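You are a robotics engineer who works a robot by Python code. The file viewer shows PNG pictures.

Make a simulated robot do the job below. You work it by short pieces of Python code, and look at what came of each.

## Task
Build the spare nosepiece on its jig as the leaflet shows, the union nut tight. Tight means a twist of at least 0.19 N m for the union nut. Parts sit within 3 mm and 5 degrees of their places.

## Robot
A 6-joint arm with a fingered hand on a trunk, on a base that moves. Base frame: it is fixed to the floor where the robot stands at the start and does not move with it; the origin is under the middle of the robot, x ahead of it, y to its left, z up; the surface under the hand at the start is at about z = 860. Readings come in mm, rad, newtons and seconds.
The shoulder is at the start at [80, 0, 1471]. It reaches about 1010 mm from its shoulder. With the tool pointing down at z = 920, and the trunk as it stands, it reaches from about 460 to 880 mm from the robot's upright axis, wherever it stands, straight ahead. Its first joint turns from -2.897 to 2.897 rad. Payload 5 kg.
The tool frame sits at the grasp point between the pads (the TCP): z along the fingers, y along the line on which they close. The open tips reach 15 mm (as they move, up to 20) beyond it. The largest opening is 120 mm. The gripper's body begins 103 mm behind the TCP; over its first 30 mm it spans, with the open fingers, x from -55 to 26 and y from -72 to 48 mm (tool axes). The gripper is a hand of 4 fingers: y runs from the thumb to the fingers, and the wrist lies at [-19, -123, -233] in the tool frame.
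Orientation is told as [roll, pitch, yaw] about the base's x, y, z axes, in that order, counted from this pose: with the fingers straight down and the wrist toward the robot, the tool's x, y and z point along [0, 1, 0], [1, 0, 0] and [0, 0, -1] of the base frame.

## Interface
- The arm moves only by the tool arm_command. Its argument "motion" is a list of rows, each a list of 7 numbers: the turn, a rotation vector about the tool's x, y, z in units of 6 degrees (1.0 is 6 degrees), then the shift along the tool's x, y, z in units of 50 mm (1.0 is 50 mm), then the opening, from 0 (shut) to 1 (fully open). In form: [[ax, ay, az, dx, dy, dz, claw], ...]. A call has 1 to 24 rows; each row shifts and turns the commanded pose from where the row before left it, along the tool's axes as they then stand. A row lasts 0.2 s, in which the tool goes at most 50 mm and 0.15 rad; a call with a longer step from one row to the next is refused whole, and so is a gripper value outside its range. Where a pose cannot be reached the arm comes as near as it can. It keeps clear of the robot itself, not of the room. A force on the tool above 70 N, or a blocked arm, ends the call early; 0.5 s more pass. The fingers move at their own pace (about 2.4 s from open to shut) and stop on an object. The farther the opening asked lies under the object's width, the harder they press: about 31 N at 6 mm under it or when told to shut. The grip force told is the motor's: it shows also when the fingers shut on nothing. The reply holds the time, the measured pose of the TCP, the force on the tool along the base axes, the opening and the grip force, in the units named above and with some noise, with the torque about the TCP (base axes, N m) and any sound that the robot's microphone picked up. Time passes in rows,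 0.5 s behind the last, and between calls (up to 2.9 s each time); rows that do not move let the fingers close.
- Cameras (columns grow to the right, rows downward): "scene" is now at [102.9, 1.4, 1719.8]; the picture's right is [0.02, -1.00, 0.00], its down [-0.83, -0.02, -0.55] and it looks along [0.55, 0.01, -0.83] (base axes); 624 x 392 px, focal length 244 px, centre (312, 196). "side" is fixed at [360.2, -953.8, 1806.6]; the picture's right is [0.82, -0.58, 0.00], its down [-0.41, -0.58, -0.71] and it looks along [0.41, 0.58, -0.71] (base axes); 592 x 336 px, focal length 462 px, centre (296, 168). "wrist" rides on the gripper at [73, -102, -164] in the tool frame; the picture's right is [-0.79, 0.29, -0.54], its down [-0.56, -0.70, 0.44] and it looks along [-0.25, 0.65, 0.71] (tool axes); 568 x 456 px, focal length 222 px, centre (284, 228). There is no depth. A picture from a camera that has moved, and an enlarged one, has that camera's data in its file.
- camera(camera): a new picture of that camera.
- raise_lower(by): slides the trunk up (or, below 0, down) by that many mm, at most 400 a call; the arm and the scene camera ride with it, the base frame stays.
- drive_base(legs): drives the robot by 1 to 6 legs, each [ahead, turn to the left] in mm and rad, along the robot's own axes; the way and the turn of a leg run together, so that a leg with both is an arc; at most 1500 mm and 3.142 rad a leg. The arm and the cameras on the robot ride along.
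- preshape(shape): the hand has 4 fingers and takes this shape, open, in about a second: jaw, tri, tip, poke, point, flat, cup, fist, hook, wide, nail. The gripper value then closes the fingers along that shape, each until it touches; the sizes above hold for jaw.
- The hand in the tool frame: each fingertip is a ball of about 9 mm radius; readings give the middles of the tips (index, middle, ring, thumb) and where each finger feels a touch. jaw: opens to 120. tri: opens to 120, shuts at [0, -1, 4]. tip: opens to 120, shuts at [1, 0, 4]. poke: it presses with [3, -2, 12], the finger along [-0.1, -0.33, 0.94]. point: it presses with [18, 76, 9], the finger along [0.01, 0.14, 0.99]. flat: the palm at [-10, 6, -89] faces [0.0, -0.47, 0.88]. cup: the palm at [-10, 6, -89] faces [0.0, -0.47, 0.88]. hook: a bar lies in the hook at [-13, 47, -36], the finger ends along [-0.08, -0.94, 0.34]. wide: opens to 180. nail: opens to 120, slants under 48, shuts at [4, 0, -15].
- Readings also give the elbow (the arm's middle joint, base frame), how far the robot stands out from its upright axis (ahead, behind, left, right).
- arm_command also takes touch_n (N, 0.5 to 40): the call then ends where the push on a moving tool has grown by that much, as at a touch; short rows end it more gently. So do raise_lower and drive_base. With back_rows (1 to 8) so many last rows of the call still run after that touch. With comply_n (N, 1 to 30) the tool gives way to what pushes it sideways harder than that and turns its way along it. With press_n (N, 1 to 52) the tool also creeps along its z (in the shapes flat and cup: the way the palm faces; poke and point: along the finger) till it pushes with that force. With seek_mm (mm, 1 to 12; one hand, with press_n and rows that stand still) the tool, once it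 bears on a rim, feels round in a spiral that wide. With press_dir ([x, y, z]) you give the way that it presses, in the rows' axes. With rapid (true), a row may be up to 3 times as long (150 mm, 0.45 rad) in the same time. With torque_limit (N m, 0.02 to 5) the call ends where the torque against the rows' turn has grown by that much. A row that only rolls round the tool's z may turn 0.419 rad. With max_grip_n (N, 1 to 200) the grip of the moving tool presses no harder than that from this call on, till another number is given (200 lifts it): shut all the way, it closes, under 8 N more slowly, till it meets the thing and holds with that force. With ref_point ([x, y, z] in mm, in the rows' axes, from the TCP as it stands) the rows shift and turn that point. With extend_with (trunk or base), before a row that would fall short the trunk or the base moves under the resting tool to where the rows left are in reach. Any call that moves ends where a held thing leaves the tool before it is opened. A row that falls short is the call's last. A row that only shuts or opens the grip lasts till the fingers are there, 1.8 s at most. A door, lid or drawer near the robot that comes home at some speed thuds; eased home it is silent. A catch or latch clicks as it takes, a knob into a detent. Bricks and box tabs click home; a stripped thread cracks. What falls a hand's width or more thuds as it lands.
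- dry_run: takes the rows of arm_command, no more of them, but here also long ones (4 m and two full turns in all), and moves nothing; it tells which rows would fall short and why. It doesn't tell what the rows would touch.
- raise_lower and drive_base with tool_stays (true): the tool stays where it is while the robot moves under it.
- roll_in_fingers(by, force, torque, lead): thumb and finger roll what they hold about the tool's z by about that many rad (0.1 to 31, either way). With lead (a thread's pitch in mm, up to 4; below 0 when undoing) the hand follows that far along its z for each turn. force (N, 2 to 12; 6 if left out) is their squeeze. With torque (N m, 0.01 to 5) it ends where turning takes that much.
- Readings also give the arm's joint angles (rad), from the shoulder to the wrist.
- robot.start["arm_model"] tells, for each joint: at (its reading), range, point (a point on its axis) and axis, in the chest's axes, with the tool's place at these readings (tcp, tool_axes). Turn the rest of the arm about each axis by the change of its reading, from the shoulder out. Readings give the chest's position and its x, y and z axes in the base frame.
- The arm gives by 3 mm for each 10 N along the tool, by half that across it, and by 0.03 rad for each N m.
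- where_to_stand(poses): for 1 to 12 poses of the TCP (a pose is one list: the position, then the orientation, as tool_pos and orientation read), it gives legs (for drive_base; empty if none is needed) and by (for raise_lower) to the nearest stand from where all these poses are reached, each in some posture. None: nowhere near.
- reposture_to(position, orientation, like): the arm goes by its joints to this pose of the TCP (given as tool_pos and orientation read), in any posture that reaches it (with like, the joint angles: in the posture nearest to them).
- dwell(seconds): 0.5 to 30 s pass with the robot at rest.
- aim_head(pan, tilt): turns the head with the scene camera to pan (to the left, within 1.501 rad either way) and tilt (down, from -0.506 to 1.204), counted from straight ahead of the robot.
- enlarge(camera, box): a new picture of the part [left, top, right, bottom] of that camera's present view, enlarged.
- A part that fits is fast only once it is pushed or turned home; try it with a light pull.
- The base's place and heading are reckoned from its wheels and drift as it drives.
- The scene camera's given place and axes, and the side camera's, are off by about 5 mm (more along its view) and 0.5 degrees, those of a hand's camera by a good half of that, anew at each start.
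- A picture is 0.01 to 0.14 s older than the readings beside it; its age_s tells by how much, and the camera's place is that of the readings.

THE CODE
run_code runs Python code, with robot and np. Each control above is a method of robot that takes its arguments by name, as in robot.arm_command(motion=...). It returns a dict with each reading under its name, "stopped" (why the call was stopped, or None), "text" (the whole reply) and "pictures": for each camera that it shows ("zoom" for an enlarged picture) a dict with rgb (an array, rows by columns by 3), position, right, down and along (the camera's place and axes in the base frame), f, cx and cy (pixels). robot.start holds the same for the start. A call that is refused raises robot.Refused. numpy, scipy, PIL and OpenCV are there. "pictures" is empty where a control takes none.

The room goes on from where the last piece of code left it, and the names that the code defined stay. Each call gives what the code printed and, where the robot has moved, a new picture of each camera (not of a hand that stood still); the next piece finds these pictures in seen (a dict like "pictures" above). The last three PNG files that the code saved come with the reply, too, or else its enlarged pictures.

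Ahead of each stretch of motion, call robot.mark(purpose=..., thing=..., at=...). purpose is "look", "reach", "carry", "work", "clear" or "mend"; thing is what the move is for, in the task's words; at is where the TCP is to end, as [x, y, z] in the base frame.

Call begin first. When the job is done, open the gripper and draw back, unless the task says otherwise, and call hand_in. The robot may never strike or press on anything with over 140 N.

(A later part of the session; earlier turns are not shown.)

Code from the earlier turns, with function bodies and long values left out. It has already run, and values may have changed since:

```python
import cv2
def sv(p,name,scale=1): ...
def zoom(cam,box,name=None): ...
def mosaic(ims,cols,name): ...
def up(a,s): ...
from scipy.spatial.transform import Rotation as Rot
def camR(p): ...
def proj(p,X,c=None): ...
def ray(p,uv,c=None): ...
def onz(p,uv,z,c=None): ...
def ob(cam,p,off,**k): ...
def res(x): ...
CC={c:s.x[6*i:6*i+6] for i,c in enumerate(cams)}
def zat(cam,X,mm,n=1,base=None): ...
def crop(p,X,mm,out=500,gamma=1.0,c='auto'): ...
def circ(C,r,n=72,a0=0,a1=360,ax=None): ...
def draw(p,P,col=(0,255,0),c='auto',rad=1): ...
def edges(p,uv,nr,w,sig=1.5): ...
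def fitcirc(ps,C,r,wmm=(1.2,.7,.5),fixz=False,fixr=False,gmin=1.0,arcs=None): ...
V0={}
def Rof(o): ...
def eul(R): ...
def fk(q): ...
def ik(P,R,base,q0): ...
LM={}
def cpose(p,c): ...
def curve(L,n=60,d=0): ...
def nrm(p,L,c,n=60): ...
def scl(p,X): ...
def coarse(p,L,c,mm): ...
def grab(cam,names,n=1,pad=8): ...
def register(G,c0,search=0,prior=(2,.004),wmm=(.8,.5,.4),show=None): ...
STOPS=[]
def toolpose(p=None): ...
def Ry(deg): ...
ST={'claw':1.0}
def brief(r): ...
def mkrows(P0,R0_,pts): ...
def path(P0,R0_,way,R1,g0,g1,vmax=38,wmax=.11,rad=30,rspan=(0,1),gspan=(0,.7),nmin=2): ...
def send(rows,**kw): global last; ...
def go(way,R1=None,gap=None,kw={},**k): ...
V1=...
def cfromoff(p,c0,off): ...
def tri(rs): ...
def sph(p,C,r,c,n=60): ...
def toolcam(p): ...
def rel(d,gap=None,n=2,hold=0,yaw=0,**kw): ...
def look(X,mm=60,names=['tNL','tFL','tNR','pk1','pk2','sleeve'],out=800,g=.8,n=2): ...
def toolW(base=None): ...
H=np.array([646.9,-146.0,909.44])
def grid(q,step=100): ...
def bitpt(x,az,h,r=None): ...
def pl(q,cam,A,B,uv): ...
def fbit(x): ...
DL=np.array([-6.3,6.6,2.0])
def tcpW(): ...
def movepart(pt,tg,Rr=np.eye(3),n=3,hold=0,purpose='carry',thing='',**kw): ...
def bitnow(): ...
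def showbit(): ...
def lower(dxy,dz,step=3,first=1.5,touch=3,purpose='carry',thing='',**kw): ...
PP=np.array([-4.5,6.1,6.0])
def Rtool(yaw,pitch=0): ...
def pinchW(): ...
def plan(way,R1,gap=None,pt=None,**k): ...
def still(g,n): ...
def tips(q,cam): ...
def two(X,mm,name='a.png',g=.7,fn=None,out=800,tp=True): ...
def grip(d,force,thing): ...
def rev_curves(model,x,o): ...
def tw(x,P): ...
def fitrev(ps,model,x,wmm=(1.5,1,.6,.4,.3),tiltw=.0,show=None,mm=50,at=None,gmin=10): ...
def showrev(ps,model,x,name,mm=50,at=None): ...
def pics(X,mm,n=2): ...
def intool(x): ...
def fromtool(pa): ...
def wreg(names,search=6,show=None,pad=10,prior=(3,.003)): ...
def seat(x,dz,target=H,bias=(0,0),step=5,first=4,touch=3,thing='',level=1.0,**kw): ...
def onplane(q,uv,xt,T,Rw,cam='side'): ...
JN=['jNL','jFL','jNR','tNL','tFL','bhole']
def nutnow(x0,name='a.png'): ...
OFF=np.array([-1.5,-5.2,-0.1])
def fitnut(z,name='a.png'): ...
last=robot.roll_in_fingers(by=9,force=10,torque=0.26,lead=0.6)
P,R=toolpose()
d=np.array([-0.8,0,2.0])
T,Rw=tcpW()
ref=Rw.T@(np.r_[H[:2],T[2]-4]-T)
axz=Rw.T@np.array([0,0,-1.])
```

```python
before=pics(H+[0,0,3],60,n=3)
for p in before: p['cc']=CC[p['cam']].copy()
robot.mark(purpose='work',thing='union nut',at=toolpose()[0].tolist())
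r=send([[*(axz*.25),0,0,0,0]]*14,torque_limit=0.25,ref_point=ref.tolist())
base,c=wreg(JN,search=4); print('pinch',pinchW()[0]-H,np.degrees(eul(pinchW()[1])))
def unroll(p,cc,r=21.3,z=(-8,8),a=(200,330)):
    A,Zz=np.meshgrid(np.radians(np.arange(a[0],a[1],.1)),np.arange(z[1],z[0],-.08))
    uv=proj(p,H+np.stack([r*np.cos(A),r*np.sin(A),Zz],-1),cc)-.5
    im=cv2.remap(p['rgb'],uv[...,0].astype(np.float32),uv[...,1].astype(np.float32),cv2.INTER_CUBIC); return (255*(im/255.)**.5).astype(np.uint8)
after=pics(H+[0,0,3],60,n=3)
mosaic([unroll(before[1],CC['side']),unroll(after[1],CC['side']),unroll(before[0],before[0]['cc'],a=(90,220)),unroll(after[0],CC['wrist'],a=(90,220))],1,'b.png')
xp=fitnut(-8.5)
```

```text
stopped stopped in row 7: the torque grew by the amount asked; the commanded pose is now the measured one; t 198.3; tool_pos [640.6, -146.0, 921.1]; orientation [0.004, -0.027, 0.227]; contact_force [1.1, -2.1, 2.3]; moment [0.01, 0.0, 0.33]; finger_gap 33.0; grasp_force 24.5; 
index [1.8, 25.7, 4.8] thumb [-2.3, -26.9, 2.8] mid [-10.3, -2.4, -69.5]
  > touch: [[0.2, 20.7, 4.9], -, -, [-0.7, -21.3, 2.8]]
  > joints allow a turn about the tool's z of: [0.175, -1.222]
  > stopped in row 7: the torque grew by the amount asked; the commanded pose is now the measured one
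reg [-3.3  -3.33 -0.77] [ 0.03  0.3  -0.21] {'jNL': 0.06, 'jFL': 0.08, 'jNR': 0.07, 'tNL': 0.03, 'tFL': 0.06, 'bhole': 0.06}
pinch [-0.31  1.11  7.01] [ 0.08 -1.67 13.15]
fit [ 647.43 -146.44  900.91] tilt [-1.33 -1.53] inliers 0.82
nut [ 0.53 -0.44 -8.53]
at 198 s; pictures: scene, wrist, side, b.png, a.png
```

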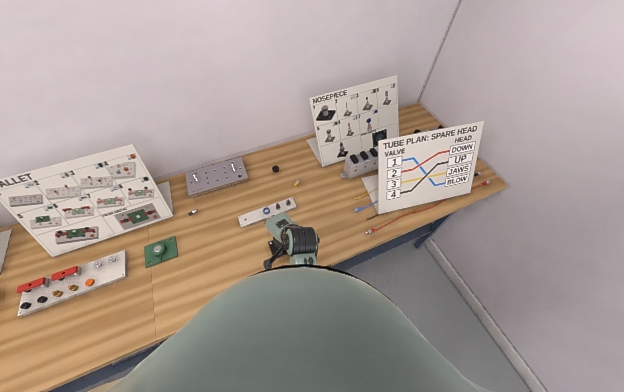

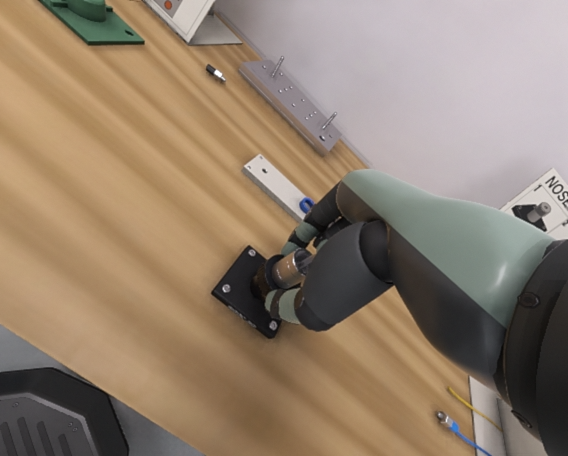

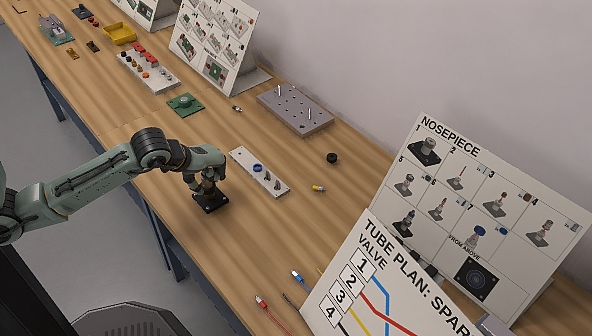

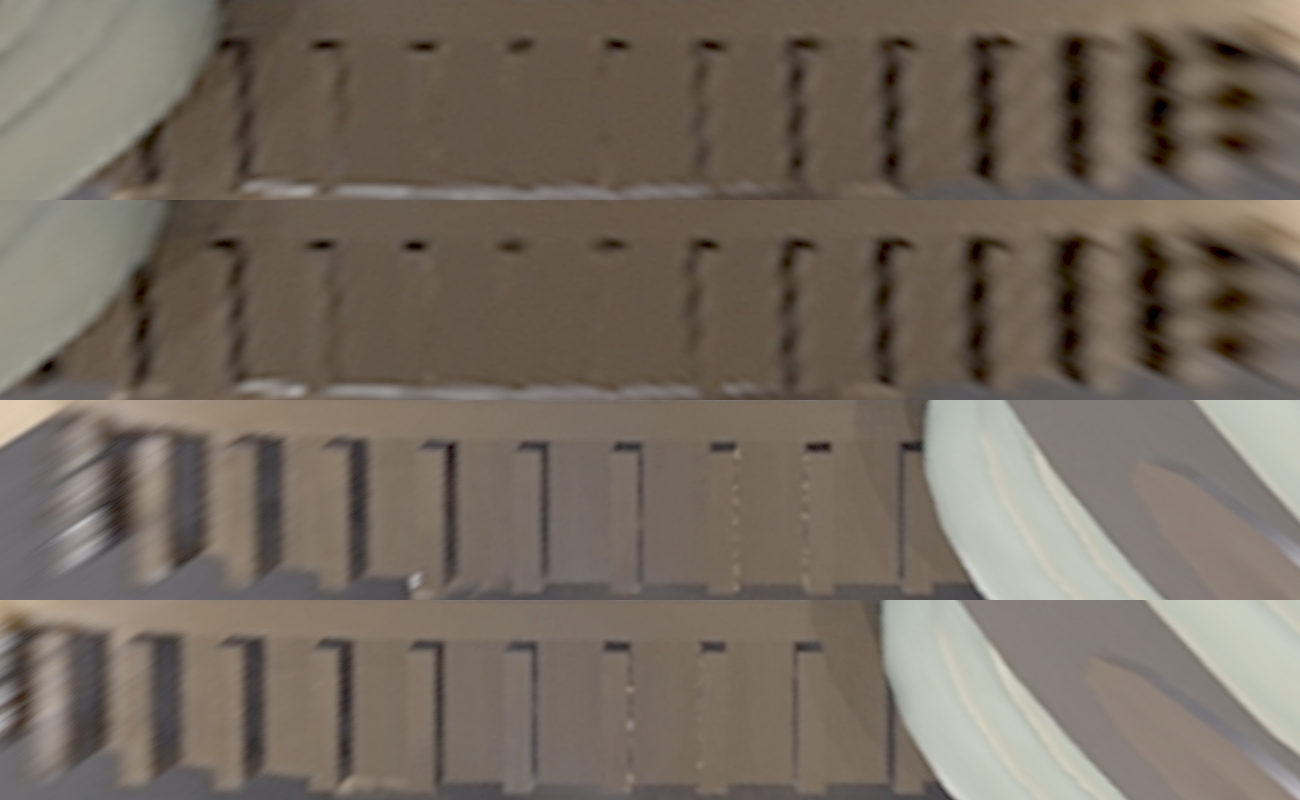

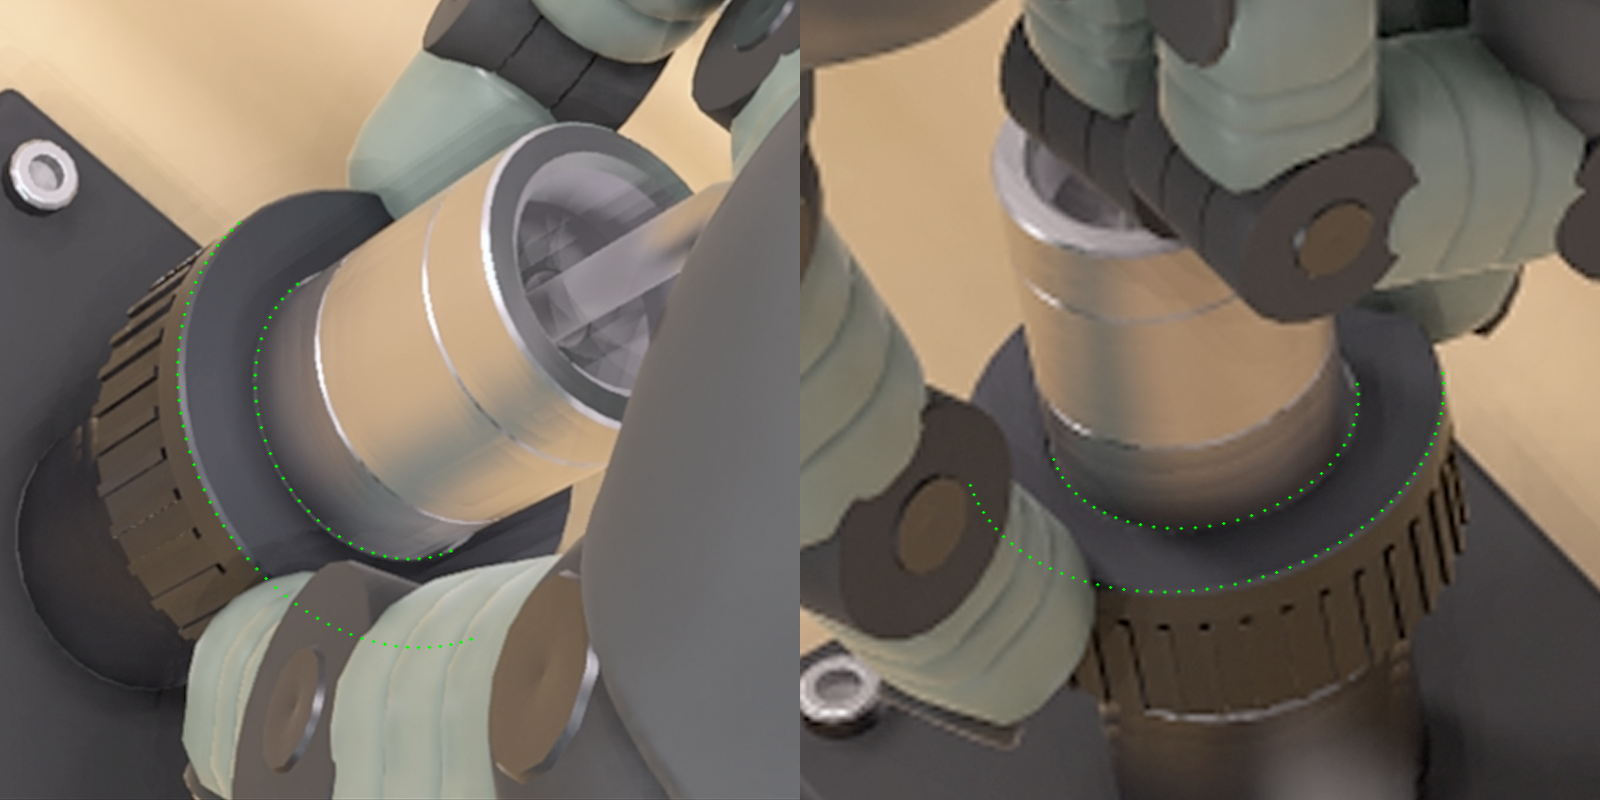

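```python
CC0={'scene':CC['scene'],'side':np.array([-0.24,0.12,1.96,*np.radians([-0.01,0.03,-0.01])]),'wrist':np.array([-1.21,-0.33,-2.45,*np.radians([-0.02,0.12,0.03])])}
def jawwire(R=8.8,hs=19.5,ht=34,rt=4.3,rg=2.6,gap=.3,hb=3,rb=8.8):
    """edges of a jaw: flat face at x=gap, back toward +x. list of (points,tangents)"""
    E=[]
    def seg(a,b):
        a,b=np.array(a,float),np.array(b,float); n=max(3,int(np.linalg.norm(b-a)/.5)); t=np.linspace(.08,.92,n)[:,None]; E.append((a+(b-a)*t,np.tile((b-a)/np.linalg.norm(b-a),(n,1))))
    w=lambda r:np.sqrt(r*r-gap*gap)
    for s in(1,-1):
        seg([gap,s*w(R),7],[gap,s*w(R),hs]); seg([gap,s*w(R),hs],[gap,s*w(rt),ht]); seg([gap,s*w(rg),7],[gap,s*w(rg),ht])
    for r in(rt,rg):
        t=np.linspace(-1.4,1.4,20); E.append((np.stack([r*np.cos(t),r*np.sin(t),ht+0*t],1),np.stack([-np.sin(t),np.cos(t),0*t],1)))
    return E
def jw(x,P): return x[:3]+P@(Rot.from_rotvec([x[3],x[4],0])*Rot.from_euler('z',x[5])).as_matrix().T
ims=[]
for n,k in (('j1','pk1'),('j2','pk2')):
    x=np.r_[LM[k][:2],864.6,0,0,np.radians(4.5)]
    for p,cc in [(V0[n][0],CC0['scene']),(V0[n][1],CC0['side']),(V0[n][2],CC0['wrist']),(V1[n],V1[n]['cc'])]:
        q=crop(p,x[:3]+[0,0,18],42,450,.7,c=cc); P=np.concatenate([e[0][::2] for e in jawwire()])
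        draw(q,jw(x,P),c=cc); draw(q,jw(x,circ([0,0,0],8.8,24)),(255,0,0),c=cc); ims.append(q['rgb'])
mosaic(ims,4,'a.png')
G=[s_ for s_ in STOPS if 'pk1' in s_['G'] and s_.get('t')==15.5][0]
ims=[]
for k in('pk1','pk2'):
    x=np.r_[LM[k][:2],864.6,0,0,np.radians(4.5)]; q=crop(G['G'][k],x[:3]+[0,0,8],40,800,.6,c=G['c'])
    draw(q,jw(x,np.concatenate([e[0][::2] for e in jawwire()])),c=G['c']); draw(q,jw(x,np.array([[.3,y,0] for y in np.arange(-8,8.1,1)])),(255,0,0),c=G['c']); ims.append(q['rgb'])
mosaic(ims,2,'b.png')
```

```text
at 198 s; pictures: a.png, b.png
```

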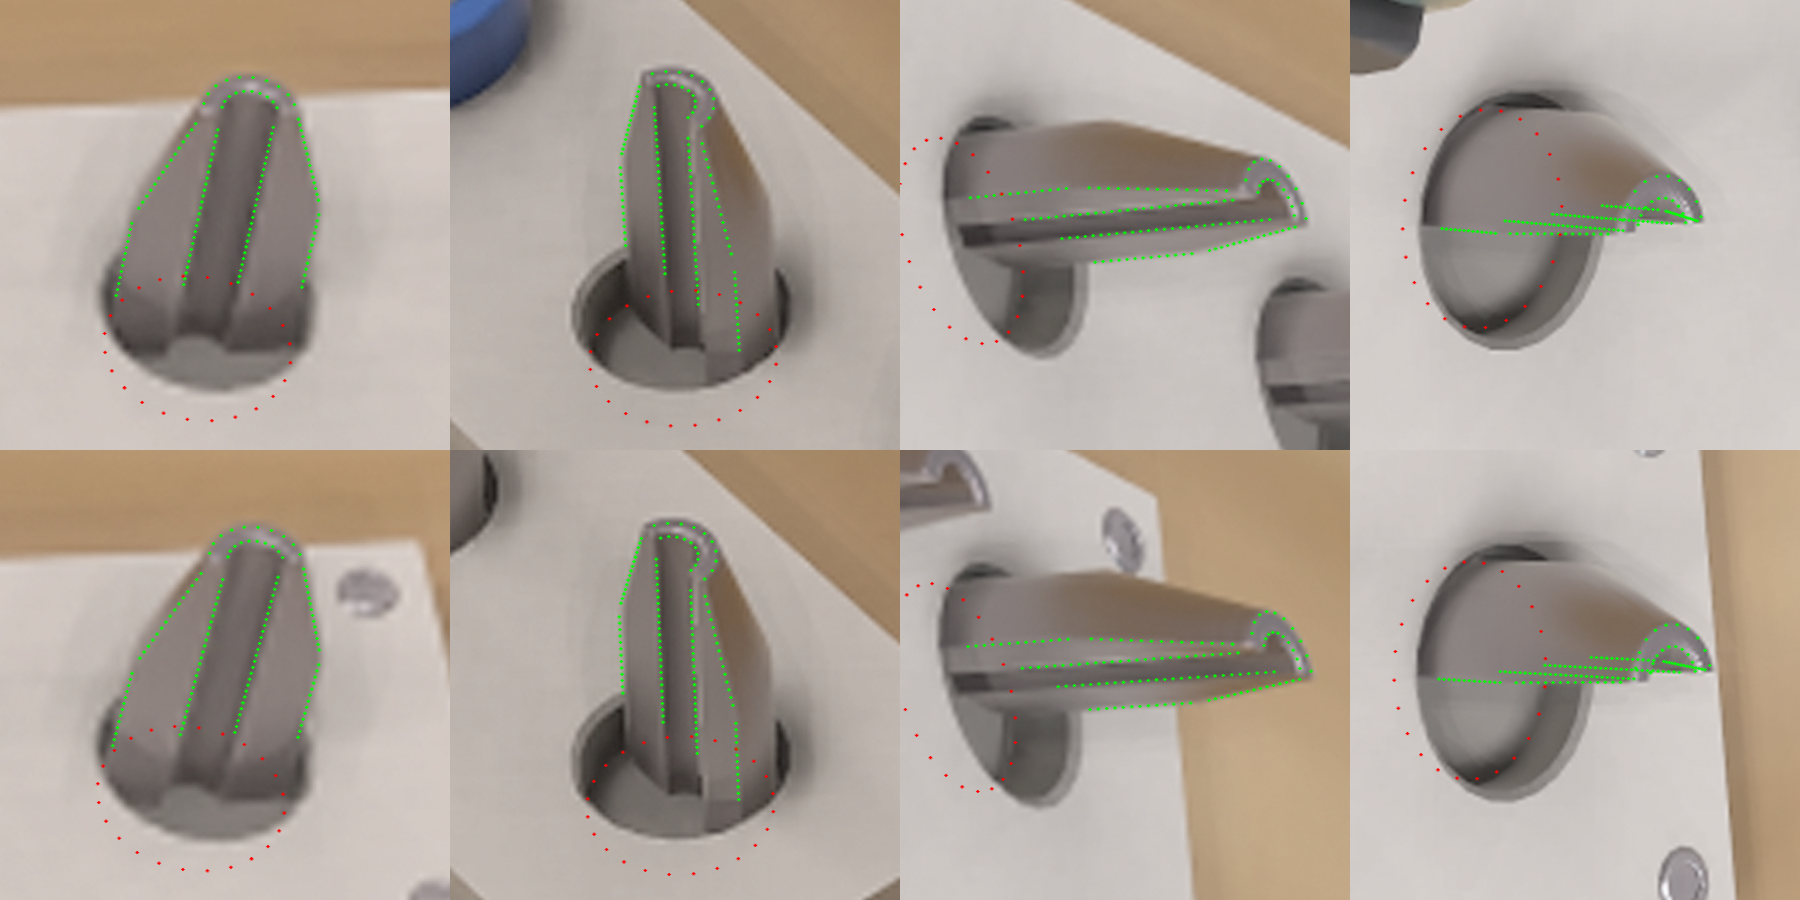

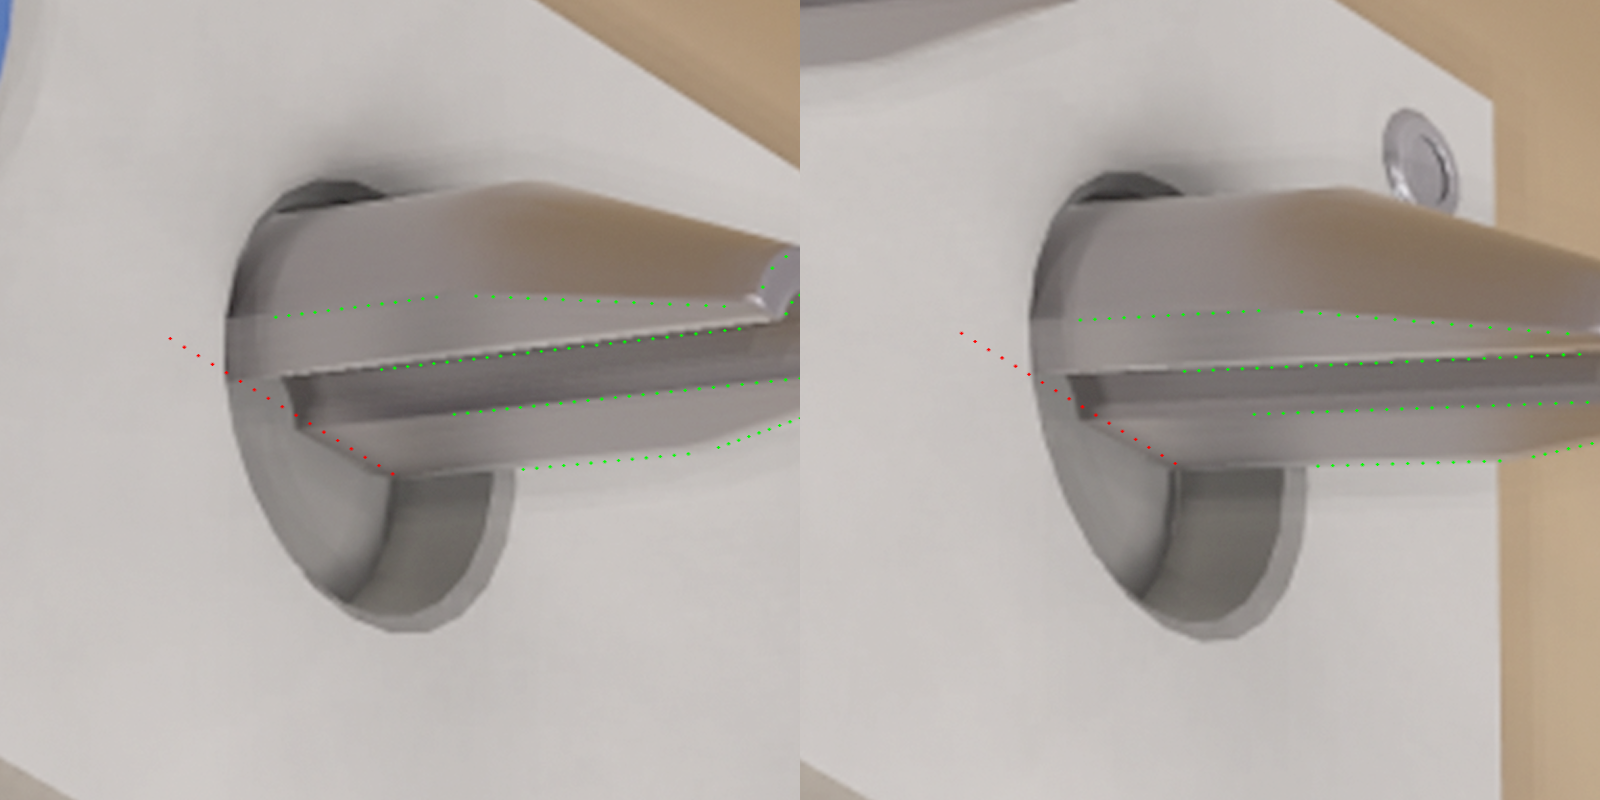

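```python
u45=np.array([np.cos(np.radians(4.5)),np.sin(np.radians(4.5)),0])
C0,Rw=pinchW(); tg=np.r_[LM['pk1'][:2],883.3]+2.6*u45; R1=Rtool(-89,-2.8)
ST['claw']=54/120
rows,end=plan([C0+[0,0,82],[tg[0]-25,tg[1]+5,C0[2]+66],tg+[0,0,30]],R1,gap=31,vmax=34,rad=25,rspan=(.2,.95),gspan=(.45,.8),wmax=.14)
print(len(rows),robot.dry_run(motion=rows)['text'])
k=7; print(np.array(rows[:8]).round(2))
```

```text
Traceback (most recent call last):
  File "code55", line 6, in <module>
    print(len(rows),robot.dry_run(motion=rows)['text'])
                    ~~~~~~~~~~~~~^^^^^^^^^^^^^
Refused: the rows must be a list of 1 to 24 entries
at 198 s; pictures: 857_zoom.png
```

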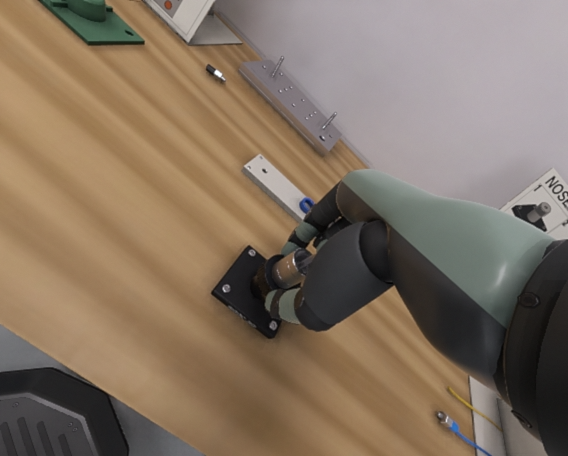

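```python
def plan2(segs,pt=None,g0=None):
    """segs: list of (way,R1,gap,kwargs); returns rows per segment and the ends"""
    pt=PP if pt is None else pt
    Pw,Rw=toolW(); C=Pw+Rw@pt; R=Rw; g=ST['claw'] if g0 is None else g0/120; T=Pw+Rw@DL; Tp,Rp=T,Rw; P=toolpose()[0]; out=[]; allp=[]
    for way,R1,gap,k in segs:
        R1=R if R1 is None else R1; g1=g if gap is None else gap/120
        pts=[(Q+Rq@(DL-pt),Rq,gg) for Q,Rq,gg in path(C,R,way,R1,g,g1,**k)]
        out.append((mkrows(Tp,Rp,pts),(P+pts[-1][0]-T).tolist())); Tp,Rp=pts[-1][:2]; C,R,g=np.array(way[-1],float),R1,g1; allp+=pts
    st=int(np.ceil(len(allp)/23)); sub=allp[st-1::st]+[allp[-1]]
    print([len(o[0]) for o in out],robot.dry_run(motion=mkrows(T,Rw,sub))['text'].split('\n')[0]); return out
S=plan2([([C0+[0,0,76]],None,54,dict(vmax=30)),([[tg[0]-20,tg[1]+4,C0[2]+66],tg+[0,0,30]],R1,31,dict(vmax=34,rad=40,rspan=(0,1),gspan=(.3,.7),wmax=.145))],g0=54)
print(np.abs(np.array(S[1][0])).max(0))
```

```text
[4, 19] every row is in reach
[0.01 0.05 1.34 0.17 0.31 0.25 0.45]
at 198 s; pictures: scene, wrist, side, 858_zoom.png
```

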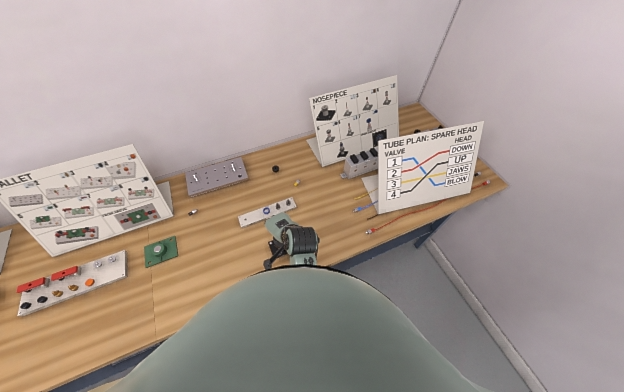

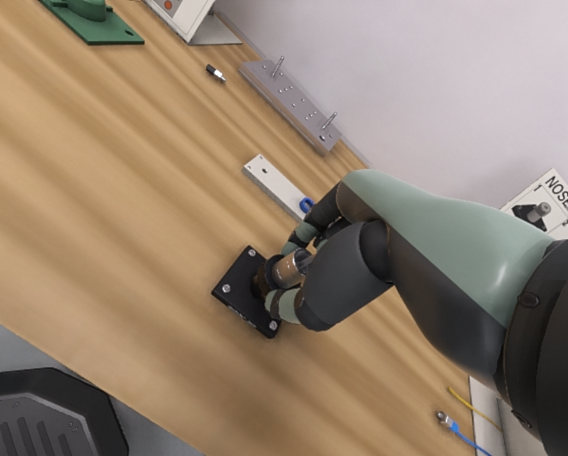

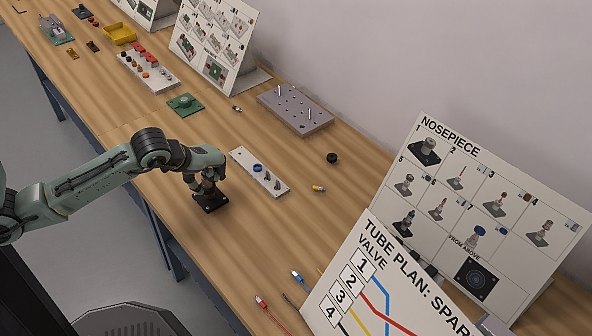

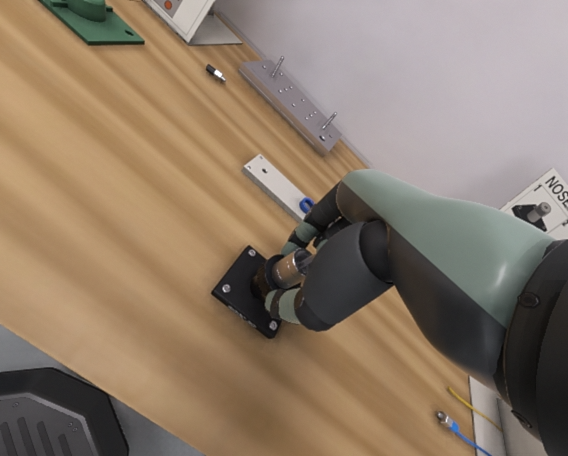

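```python
robot.mark(purpose='clear',thing='union nut',at=S[0][1]); r=send(still(54,2)+S[0][0])
robot.mark(purpose='reach',thing='first jaw',at=S[1][1])
if not r['stopped']: r=send(S[1][0])
ALL=['tNL','tFL','tNR','tFR','bhole','blue','pk1','pk2','jNL','jFL','jNR','jFR']
def wreg2(names=ALL,show='b.png',search=6):
    base,c=wreg(names,search=search); D=STOPS[-1]['D']; G=STOPS[-1]['G']; good=[]
    for k in G:
        e,nr,ok,sc=D[k]; res_=abs(((proj(G[k],curve(LM[k]),c)-e)*nr).sum(1)/sc)
        if np.mean(ok&(res_<.15))>.45: good.append(k)
    c,D=register({k:G[k] for k in good},c,prior=(3,.002),show=show); CC['wrist']=c; STOPS[-1].update(c=c,D=D,G={k:G[k] for k in good}); return base,c
base,c=wreg2(); C,Rw=pinchW(); print('pinch err',C-tg,np.degrees(eul(Rw)))
def drawjaw(q,x,col=(0,255,0)): return draw(q,jw(x,np.concatenate([e[0][::2] for e in jawwire()])),col)
xj1=np.r_[LM['pk1'][:2],864.6,0,0,np.radians(4.5)]; xj2=np.r_[LM['pk2'][:2],864.6,0,0,np.radians(4.5)]
Q=two(tg+[0,0,12],90,fn=lambda q:drawjaw(drawjaw(q,xj1),xj2))
```

```text
stopped None; t 201.0; tool_pos [640.4, -145.6, 996.3]; orientation [0.005, -0.028, 0.217]; contact_force [0.0, -0.2, -1.0]; moment [0.01, -0.01, -0.01]; finger_gap 54.3; grasp_force 0.1; 
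index [-0.4, 36.7, 5.2] thumb [0.1, -38.6, 3.0] mid [-11.7, -4.1, -54.8]
  > joints allow a turn about the tool's z of: [1.396, -0.873]
stopped None; t 205.3; tool_pos [804.8, -178.5, 917.1]; orientation [-0.005, -0.046, -1.563]; contact_force [0.2, -0.1, 0.3]; moment [-0.03, 0.01, 0.02]; finger_gap 28.5; grasp_force 0.0; 
index [1.5, 25.0, 5.2] thumb [-0.8, -24.7, 3.9] mid [-10.5, -4.7, -55.6]
  > joints allow a turn about the tool's z of: [0.349, -4.363]
reg [-7.49 -2.95 -7.97] [-0.22 -0.24 -0.13] {'tNR': 0.13, 'tFR': 0.09, 'blue': 0.06, 'pk1': 0.06, 'pk2': 0.05, 'jNL': 0.07, 'jFL': 0.09, 'jNR': 0.11, 'jFR': 0.05}
reg [-7.46 -2.97 -7.98] [-0.22 -0.25 -0.13] {'tFR': 0.09, 'blue': 0.06, 'pk1': 0.06, 'pk2': 0.04, 'jNL': 0.07, 'jFL': 0.09, 'jNR': 0.11, 'jFR': 0.05}
pinch err [-0.53  0.51 29.27] [ -0.19  -2.47 -89.47]
at 205 s; pictures: scene, wrist, side, b.png, a.png
```

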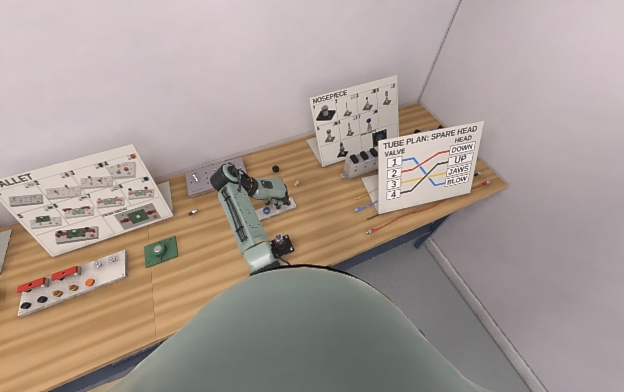

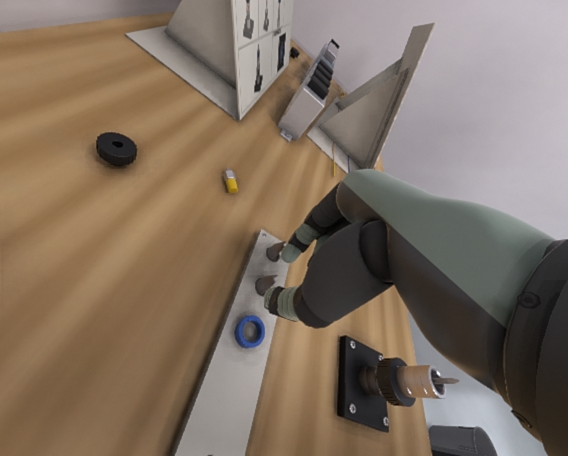

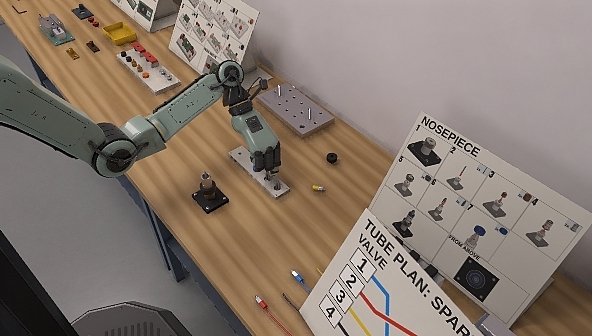

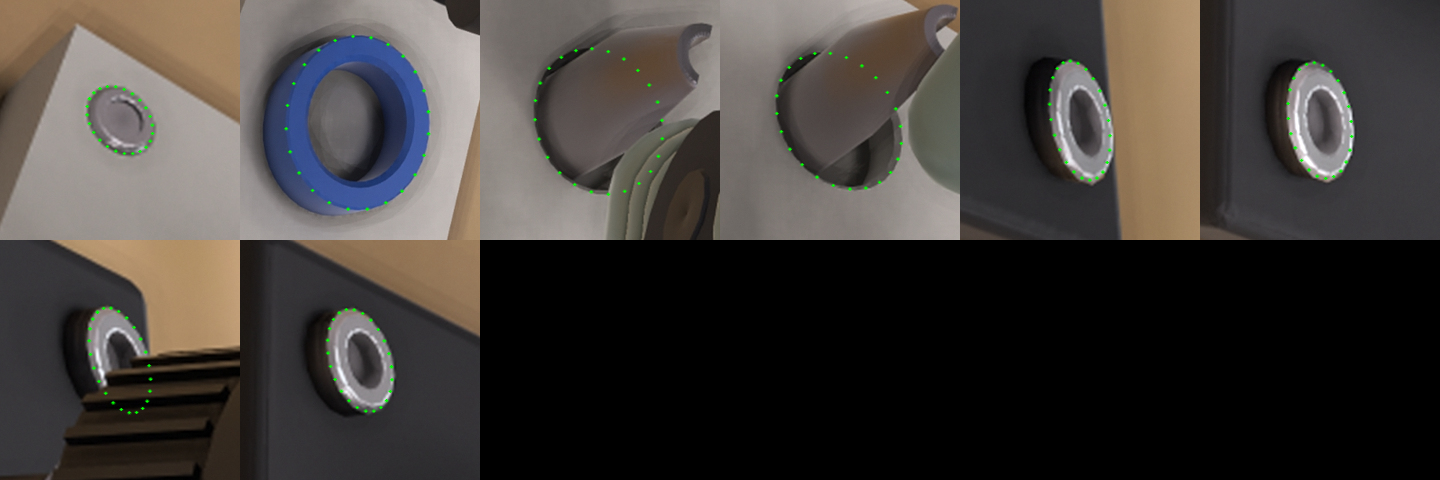

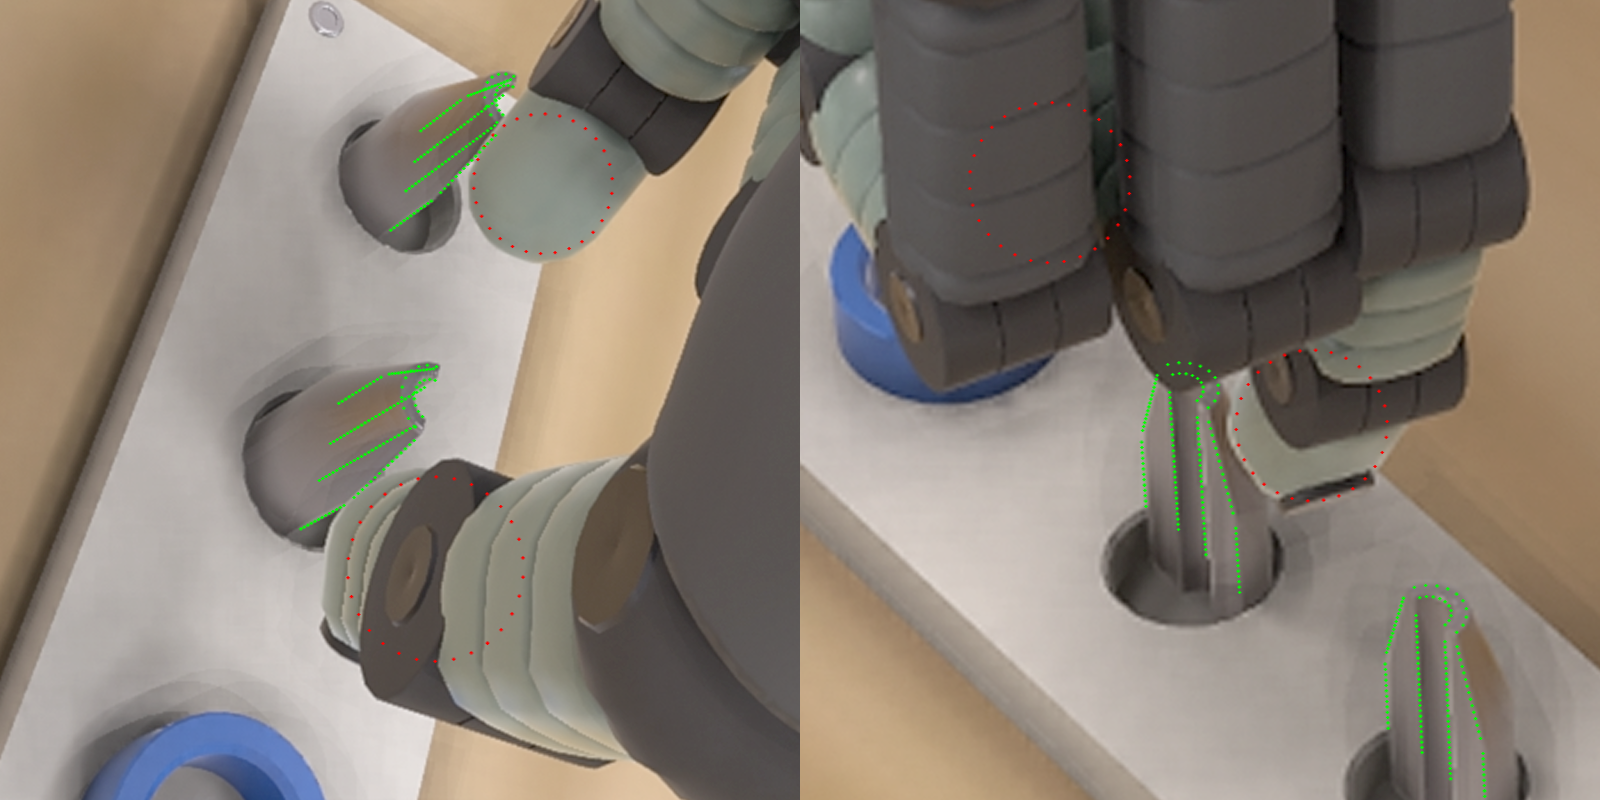

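```python
ST['claw']=26/120
r=lower([.55,-.5],29.0,step=4,first=2,touch=3,purpose='reach',thing='first jaw',max_grip_n=6)
base,c=wreg2(); C,Rw=pinchW(); print('pinch err',C-tg,np.degrees(eul(Rw)))
def three(X,mm,name='a.png',g=.7,fn=None,tp=True,cams_=('wrist','side','scene'),out=640):
    Q=[crop(zat(cam,X,mm,n=2),X,mm,out,g) for cam in cams_]
    for q in Q:
        if tp: tips(q,q['cam'])
        if fn: fn(q)
    mosaic([q['rgb'] for q in Q],3,name); return Q
b=zoom('scene',[0,0,624,392]); CC['scene']=cfromoff(b,CC0['scene'],OFF)
bs,Gs=grab('scene',['jNR','jFR','jNL','tNR','tFR','pk2','blue'],pad=12); CC['scene'],_=register(Gs,CC['scene'],search=8,prior=(3,.003),show='c.png')
Q=three(tg,70,fn=lambda q:drawjaw(q,xj1))
```

```text
stopped stopped in row 8: the force on the tool changed by as much as was asked; the commanded pose now lies on the row's line, as far along as the tool got; t 207.7; tool_pos [805.3, -178.4, 887.7]; orientation [-0.005, -0.046, -1.562]; contact_force [-0.9, -0.4, 0.9]; moment [0.06, -0.02, 0.0]; finger_gap 24.8; grasp_force 0.1; 
index [1.3, 23.2, 5.1] thumb [-0.1, -22.6, 3.5] mid [-10.7, -4.1, -55.0]
  > touch: [-, -, -, [3.8, -26.2, 16.2]]
  > joints allow a turn about the tool's z of: [1.396, -4.189]
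  > stopped in row 8: the force on the tool changed by as much as was asked; the commanded pose now lies on the row's line, as far along as the tool got
reg [-8.15 -3.67 -7.35] [-0.1  -0.15 -0.06] {'tNR': 0.12, 'tFR': 0.07, 'blue': 0.04, 'pk1': 0.04, 'pk2': 0.02, 'jNL': 0.09, 'jFL': 0.08, 'jNR': 0.11, 'jFR': 0.07}
reg [-8.15 -3.63 -7.41] [-0.09 -0.15 -0.05] {'tFR': 0.06, 'blue': 0.05, 'pk1': 0.03, 'pk2': 0.02, 'jNL': 0.08, 'jFL': 0.08, 'jNR': 0.1, 'jFR': 0.06}
pinch err [-0.54  0.52  0.65] [ -0.18  -2.49 -89.41]
reg [ 5.52 -3.52  3.59] [-0.03 -0.   -0.16] {'jNR': 0.0, 'jFR': 0.01, 'jNL': 0.04, 'tNR': 0.07, 'tFR': 0.07, 'pk2': 0.02, 'blue': 0.03}
at 208 s; pictures: scene, wrist, side, b.png, c.png, a.png
```

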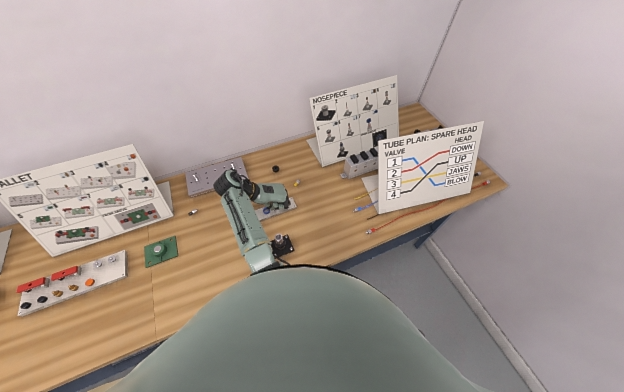

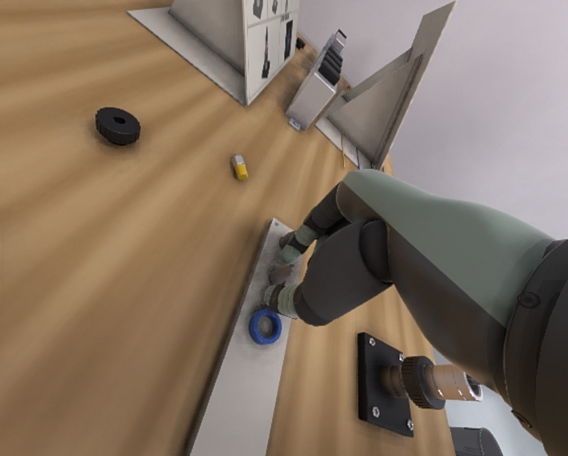

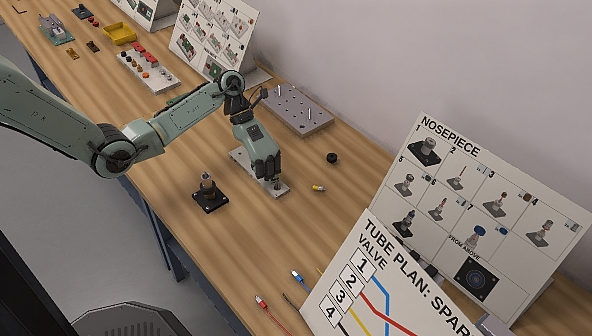

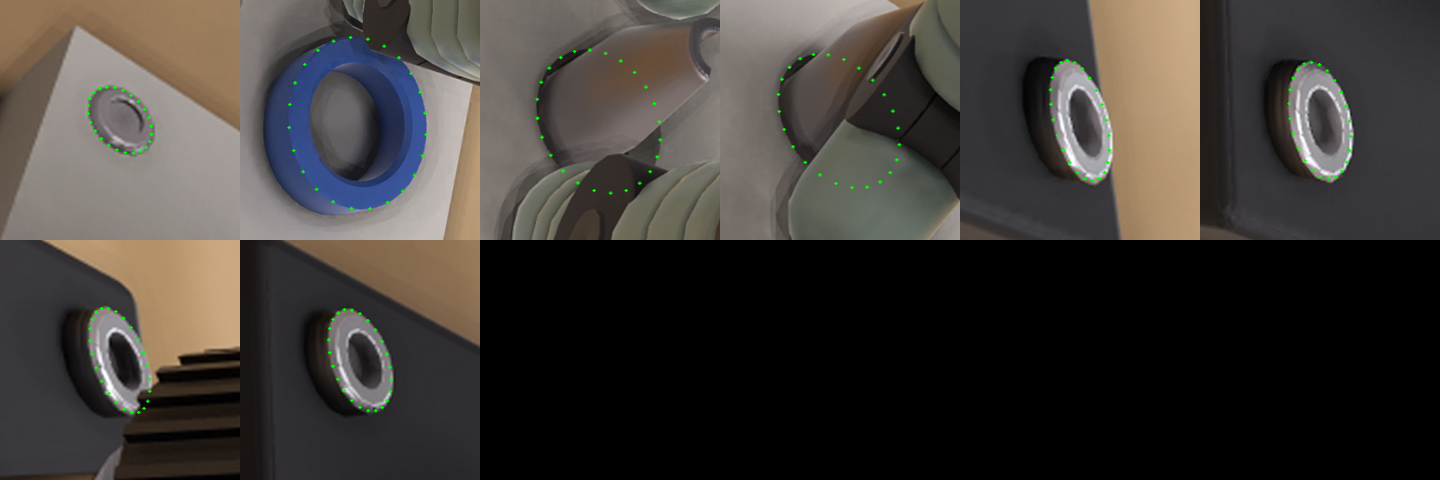

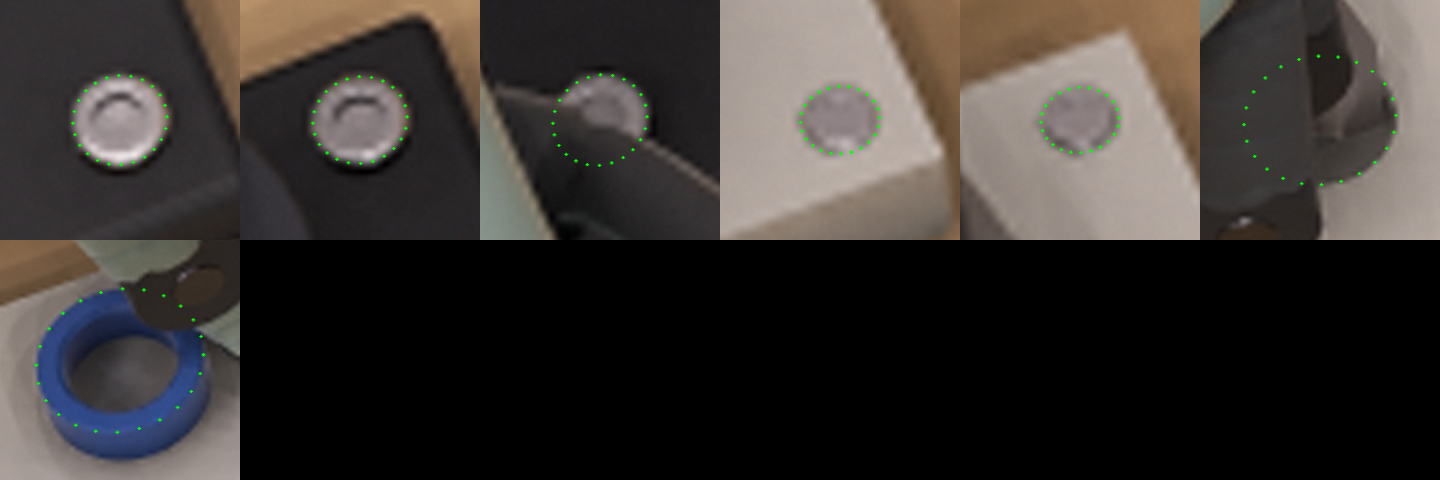

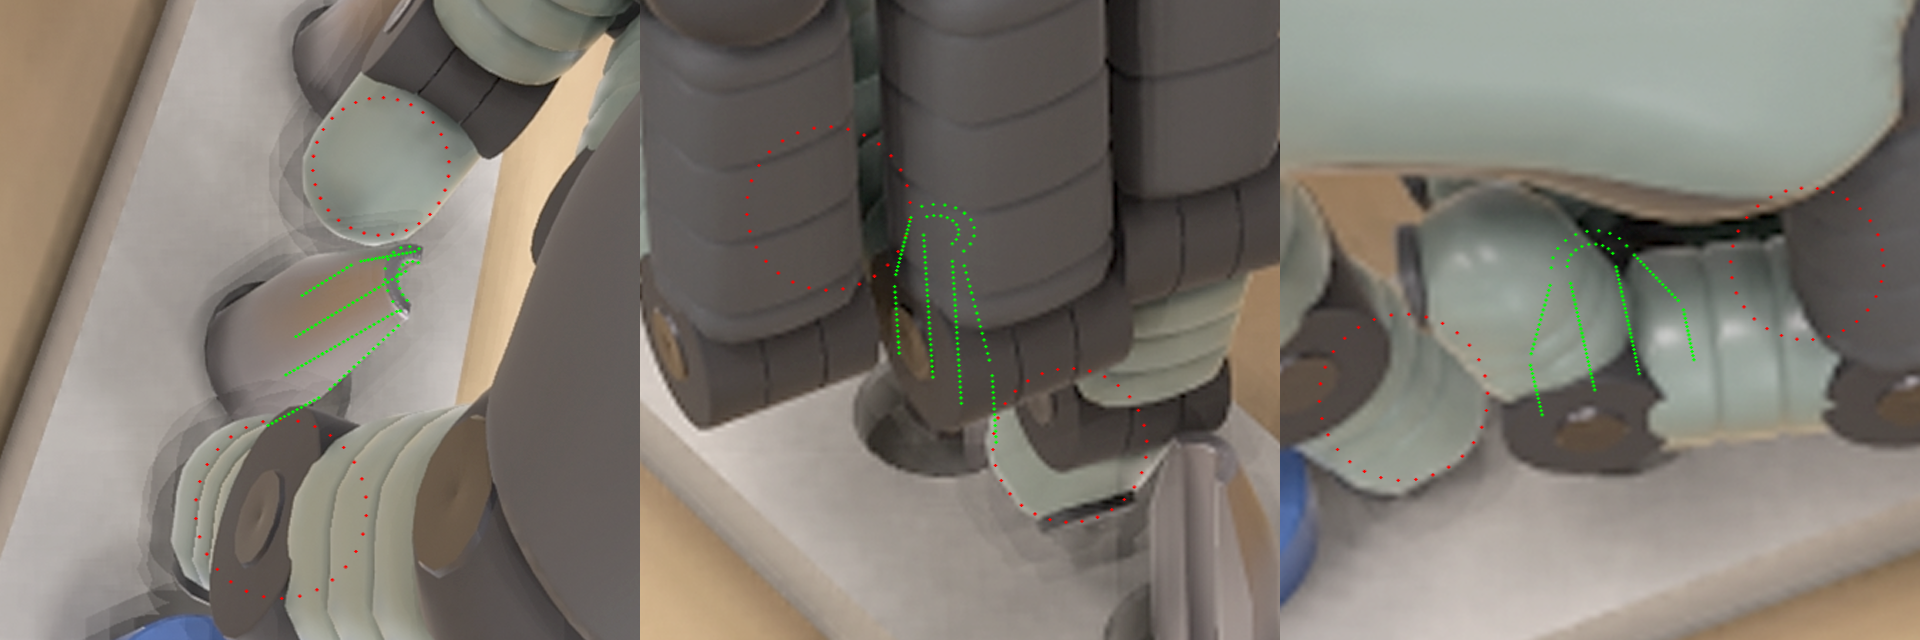

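```python
P,R=toolpose(); g=ST['claw']; d=np.array([.7,-.4,1.6]); robot.mark(purpose='reach',thing='first jaw',at=(P+d).tolist())
r=send([[0,0,0,*(R.T@d/50),g],[0,0,0,0,0,0,g]]+still(0,3),max_grip_n=6)
base,c=wreg2(show=None); C,Rw=pinchW(); print('pinch err',C-tg,np.degrees(eul(Rw)))
Q=three(tg,50,fn=lambda q:drawjaw(q,xj1),cams_=('wrist',),out=900)
```

```text
stopped None; t 209.8; tool_pos [804.1, -179.0, 889.2]; orientation [-0.006, -0.048, -1.562]; contact_force [-1.0, -0.8, -0.4]; moment [-0.02, 0.03, -0.01]; finger_gap 15.6; grasp_force 6.1; 
index [2.6, 15.2, 5.5] thumb [-0.7, -15.5, 3.3] mid [-11.7, -4.6, -65.3]
  > mean force: [-0.07, -0.07, 0.04]
  > touch: [[-0.9, 9.1, 4.9], -, -, [-2.6, -8.7, 4.0]]
  > joints allow a turn about the tool's z of: [1.396, -4.189]
reg [-8.27 -2.15 -8.13] [-0.13 -0.07 -0.18] {'tNR': 0.08, 'tFR': 0.07, 'blue': 0.04, 'pk1': 0.09, 'pk2': 0.05, 'jNL': 0.09, 'jFL': 0.09, 'jNR': 0.11, 'jFR': 0.07}
reg [-8.26 -2.22 -8.15] [-0.14 -0.08 -0.18] {'tFR': 0.06, 'blue': 0.05, 'pk2': 0.04, 'jNL': 0.08, 'jFL': 0.09, 'jNR': 0.1, 'jFR': 0.07}
pinch err [ 0.33 -0.29  1.97] [ -0.21  -2.53 -89.43]
at 210 s; pictures: scene, wrist, side
```

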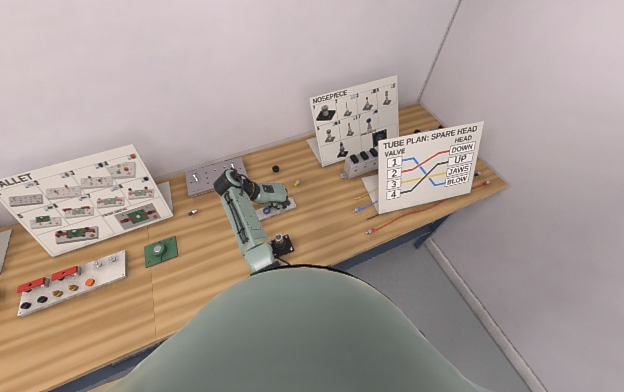

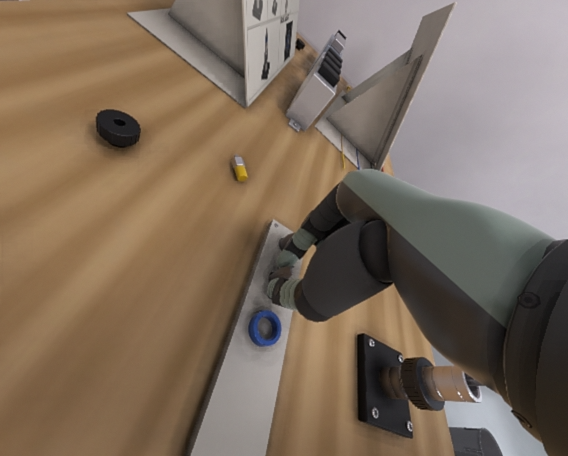

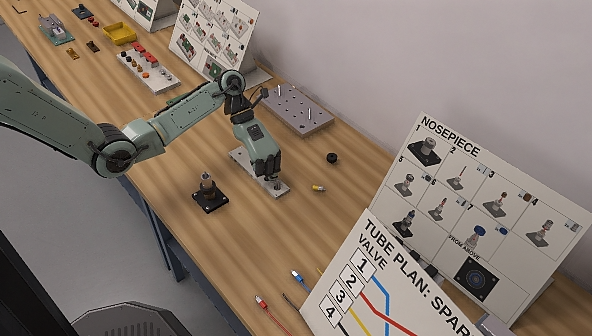

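```python
q=crop(zat('wrist',tg,50,n=3),tg,45,800,.7); q2=drawjaw(dict(q,rgb=q['rgb'].copy()),xj1); draw(q2,curve(LM['pk1'],36),(255,0,0))
mosaic([q['rgb'],q2['rgb']],2,'jaw.png')
```

```text
at 210 s; pictures: jaw.png
```

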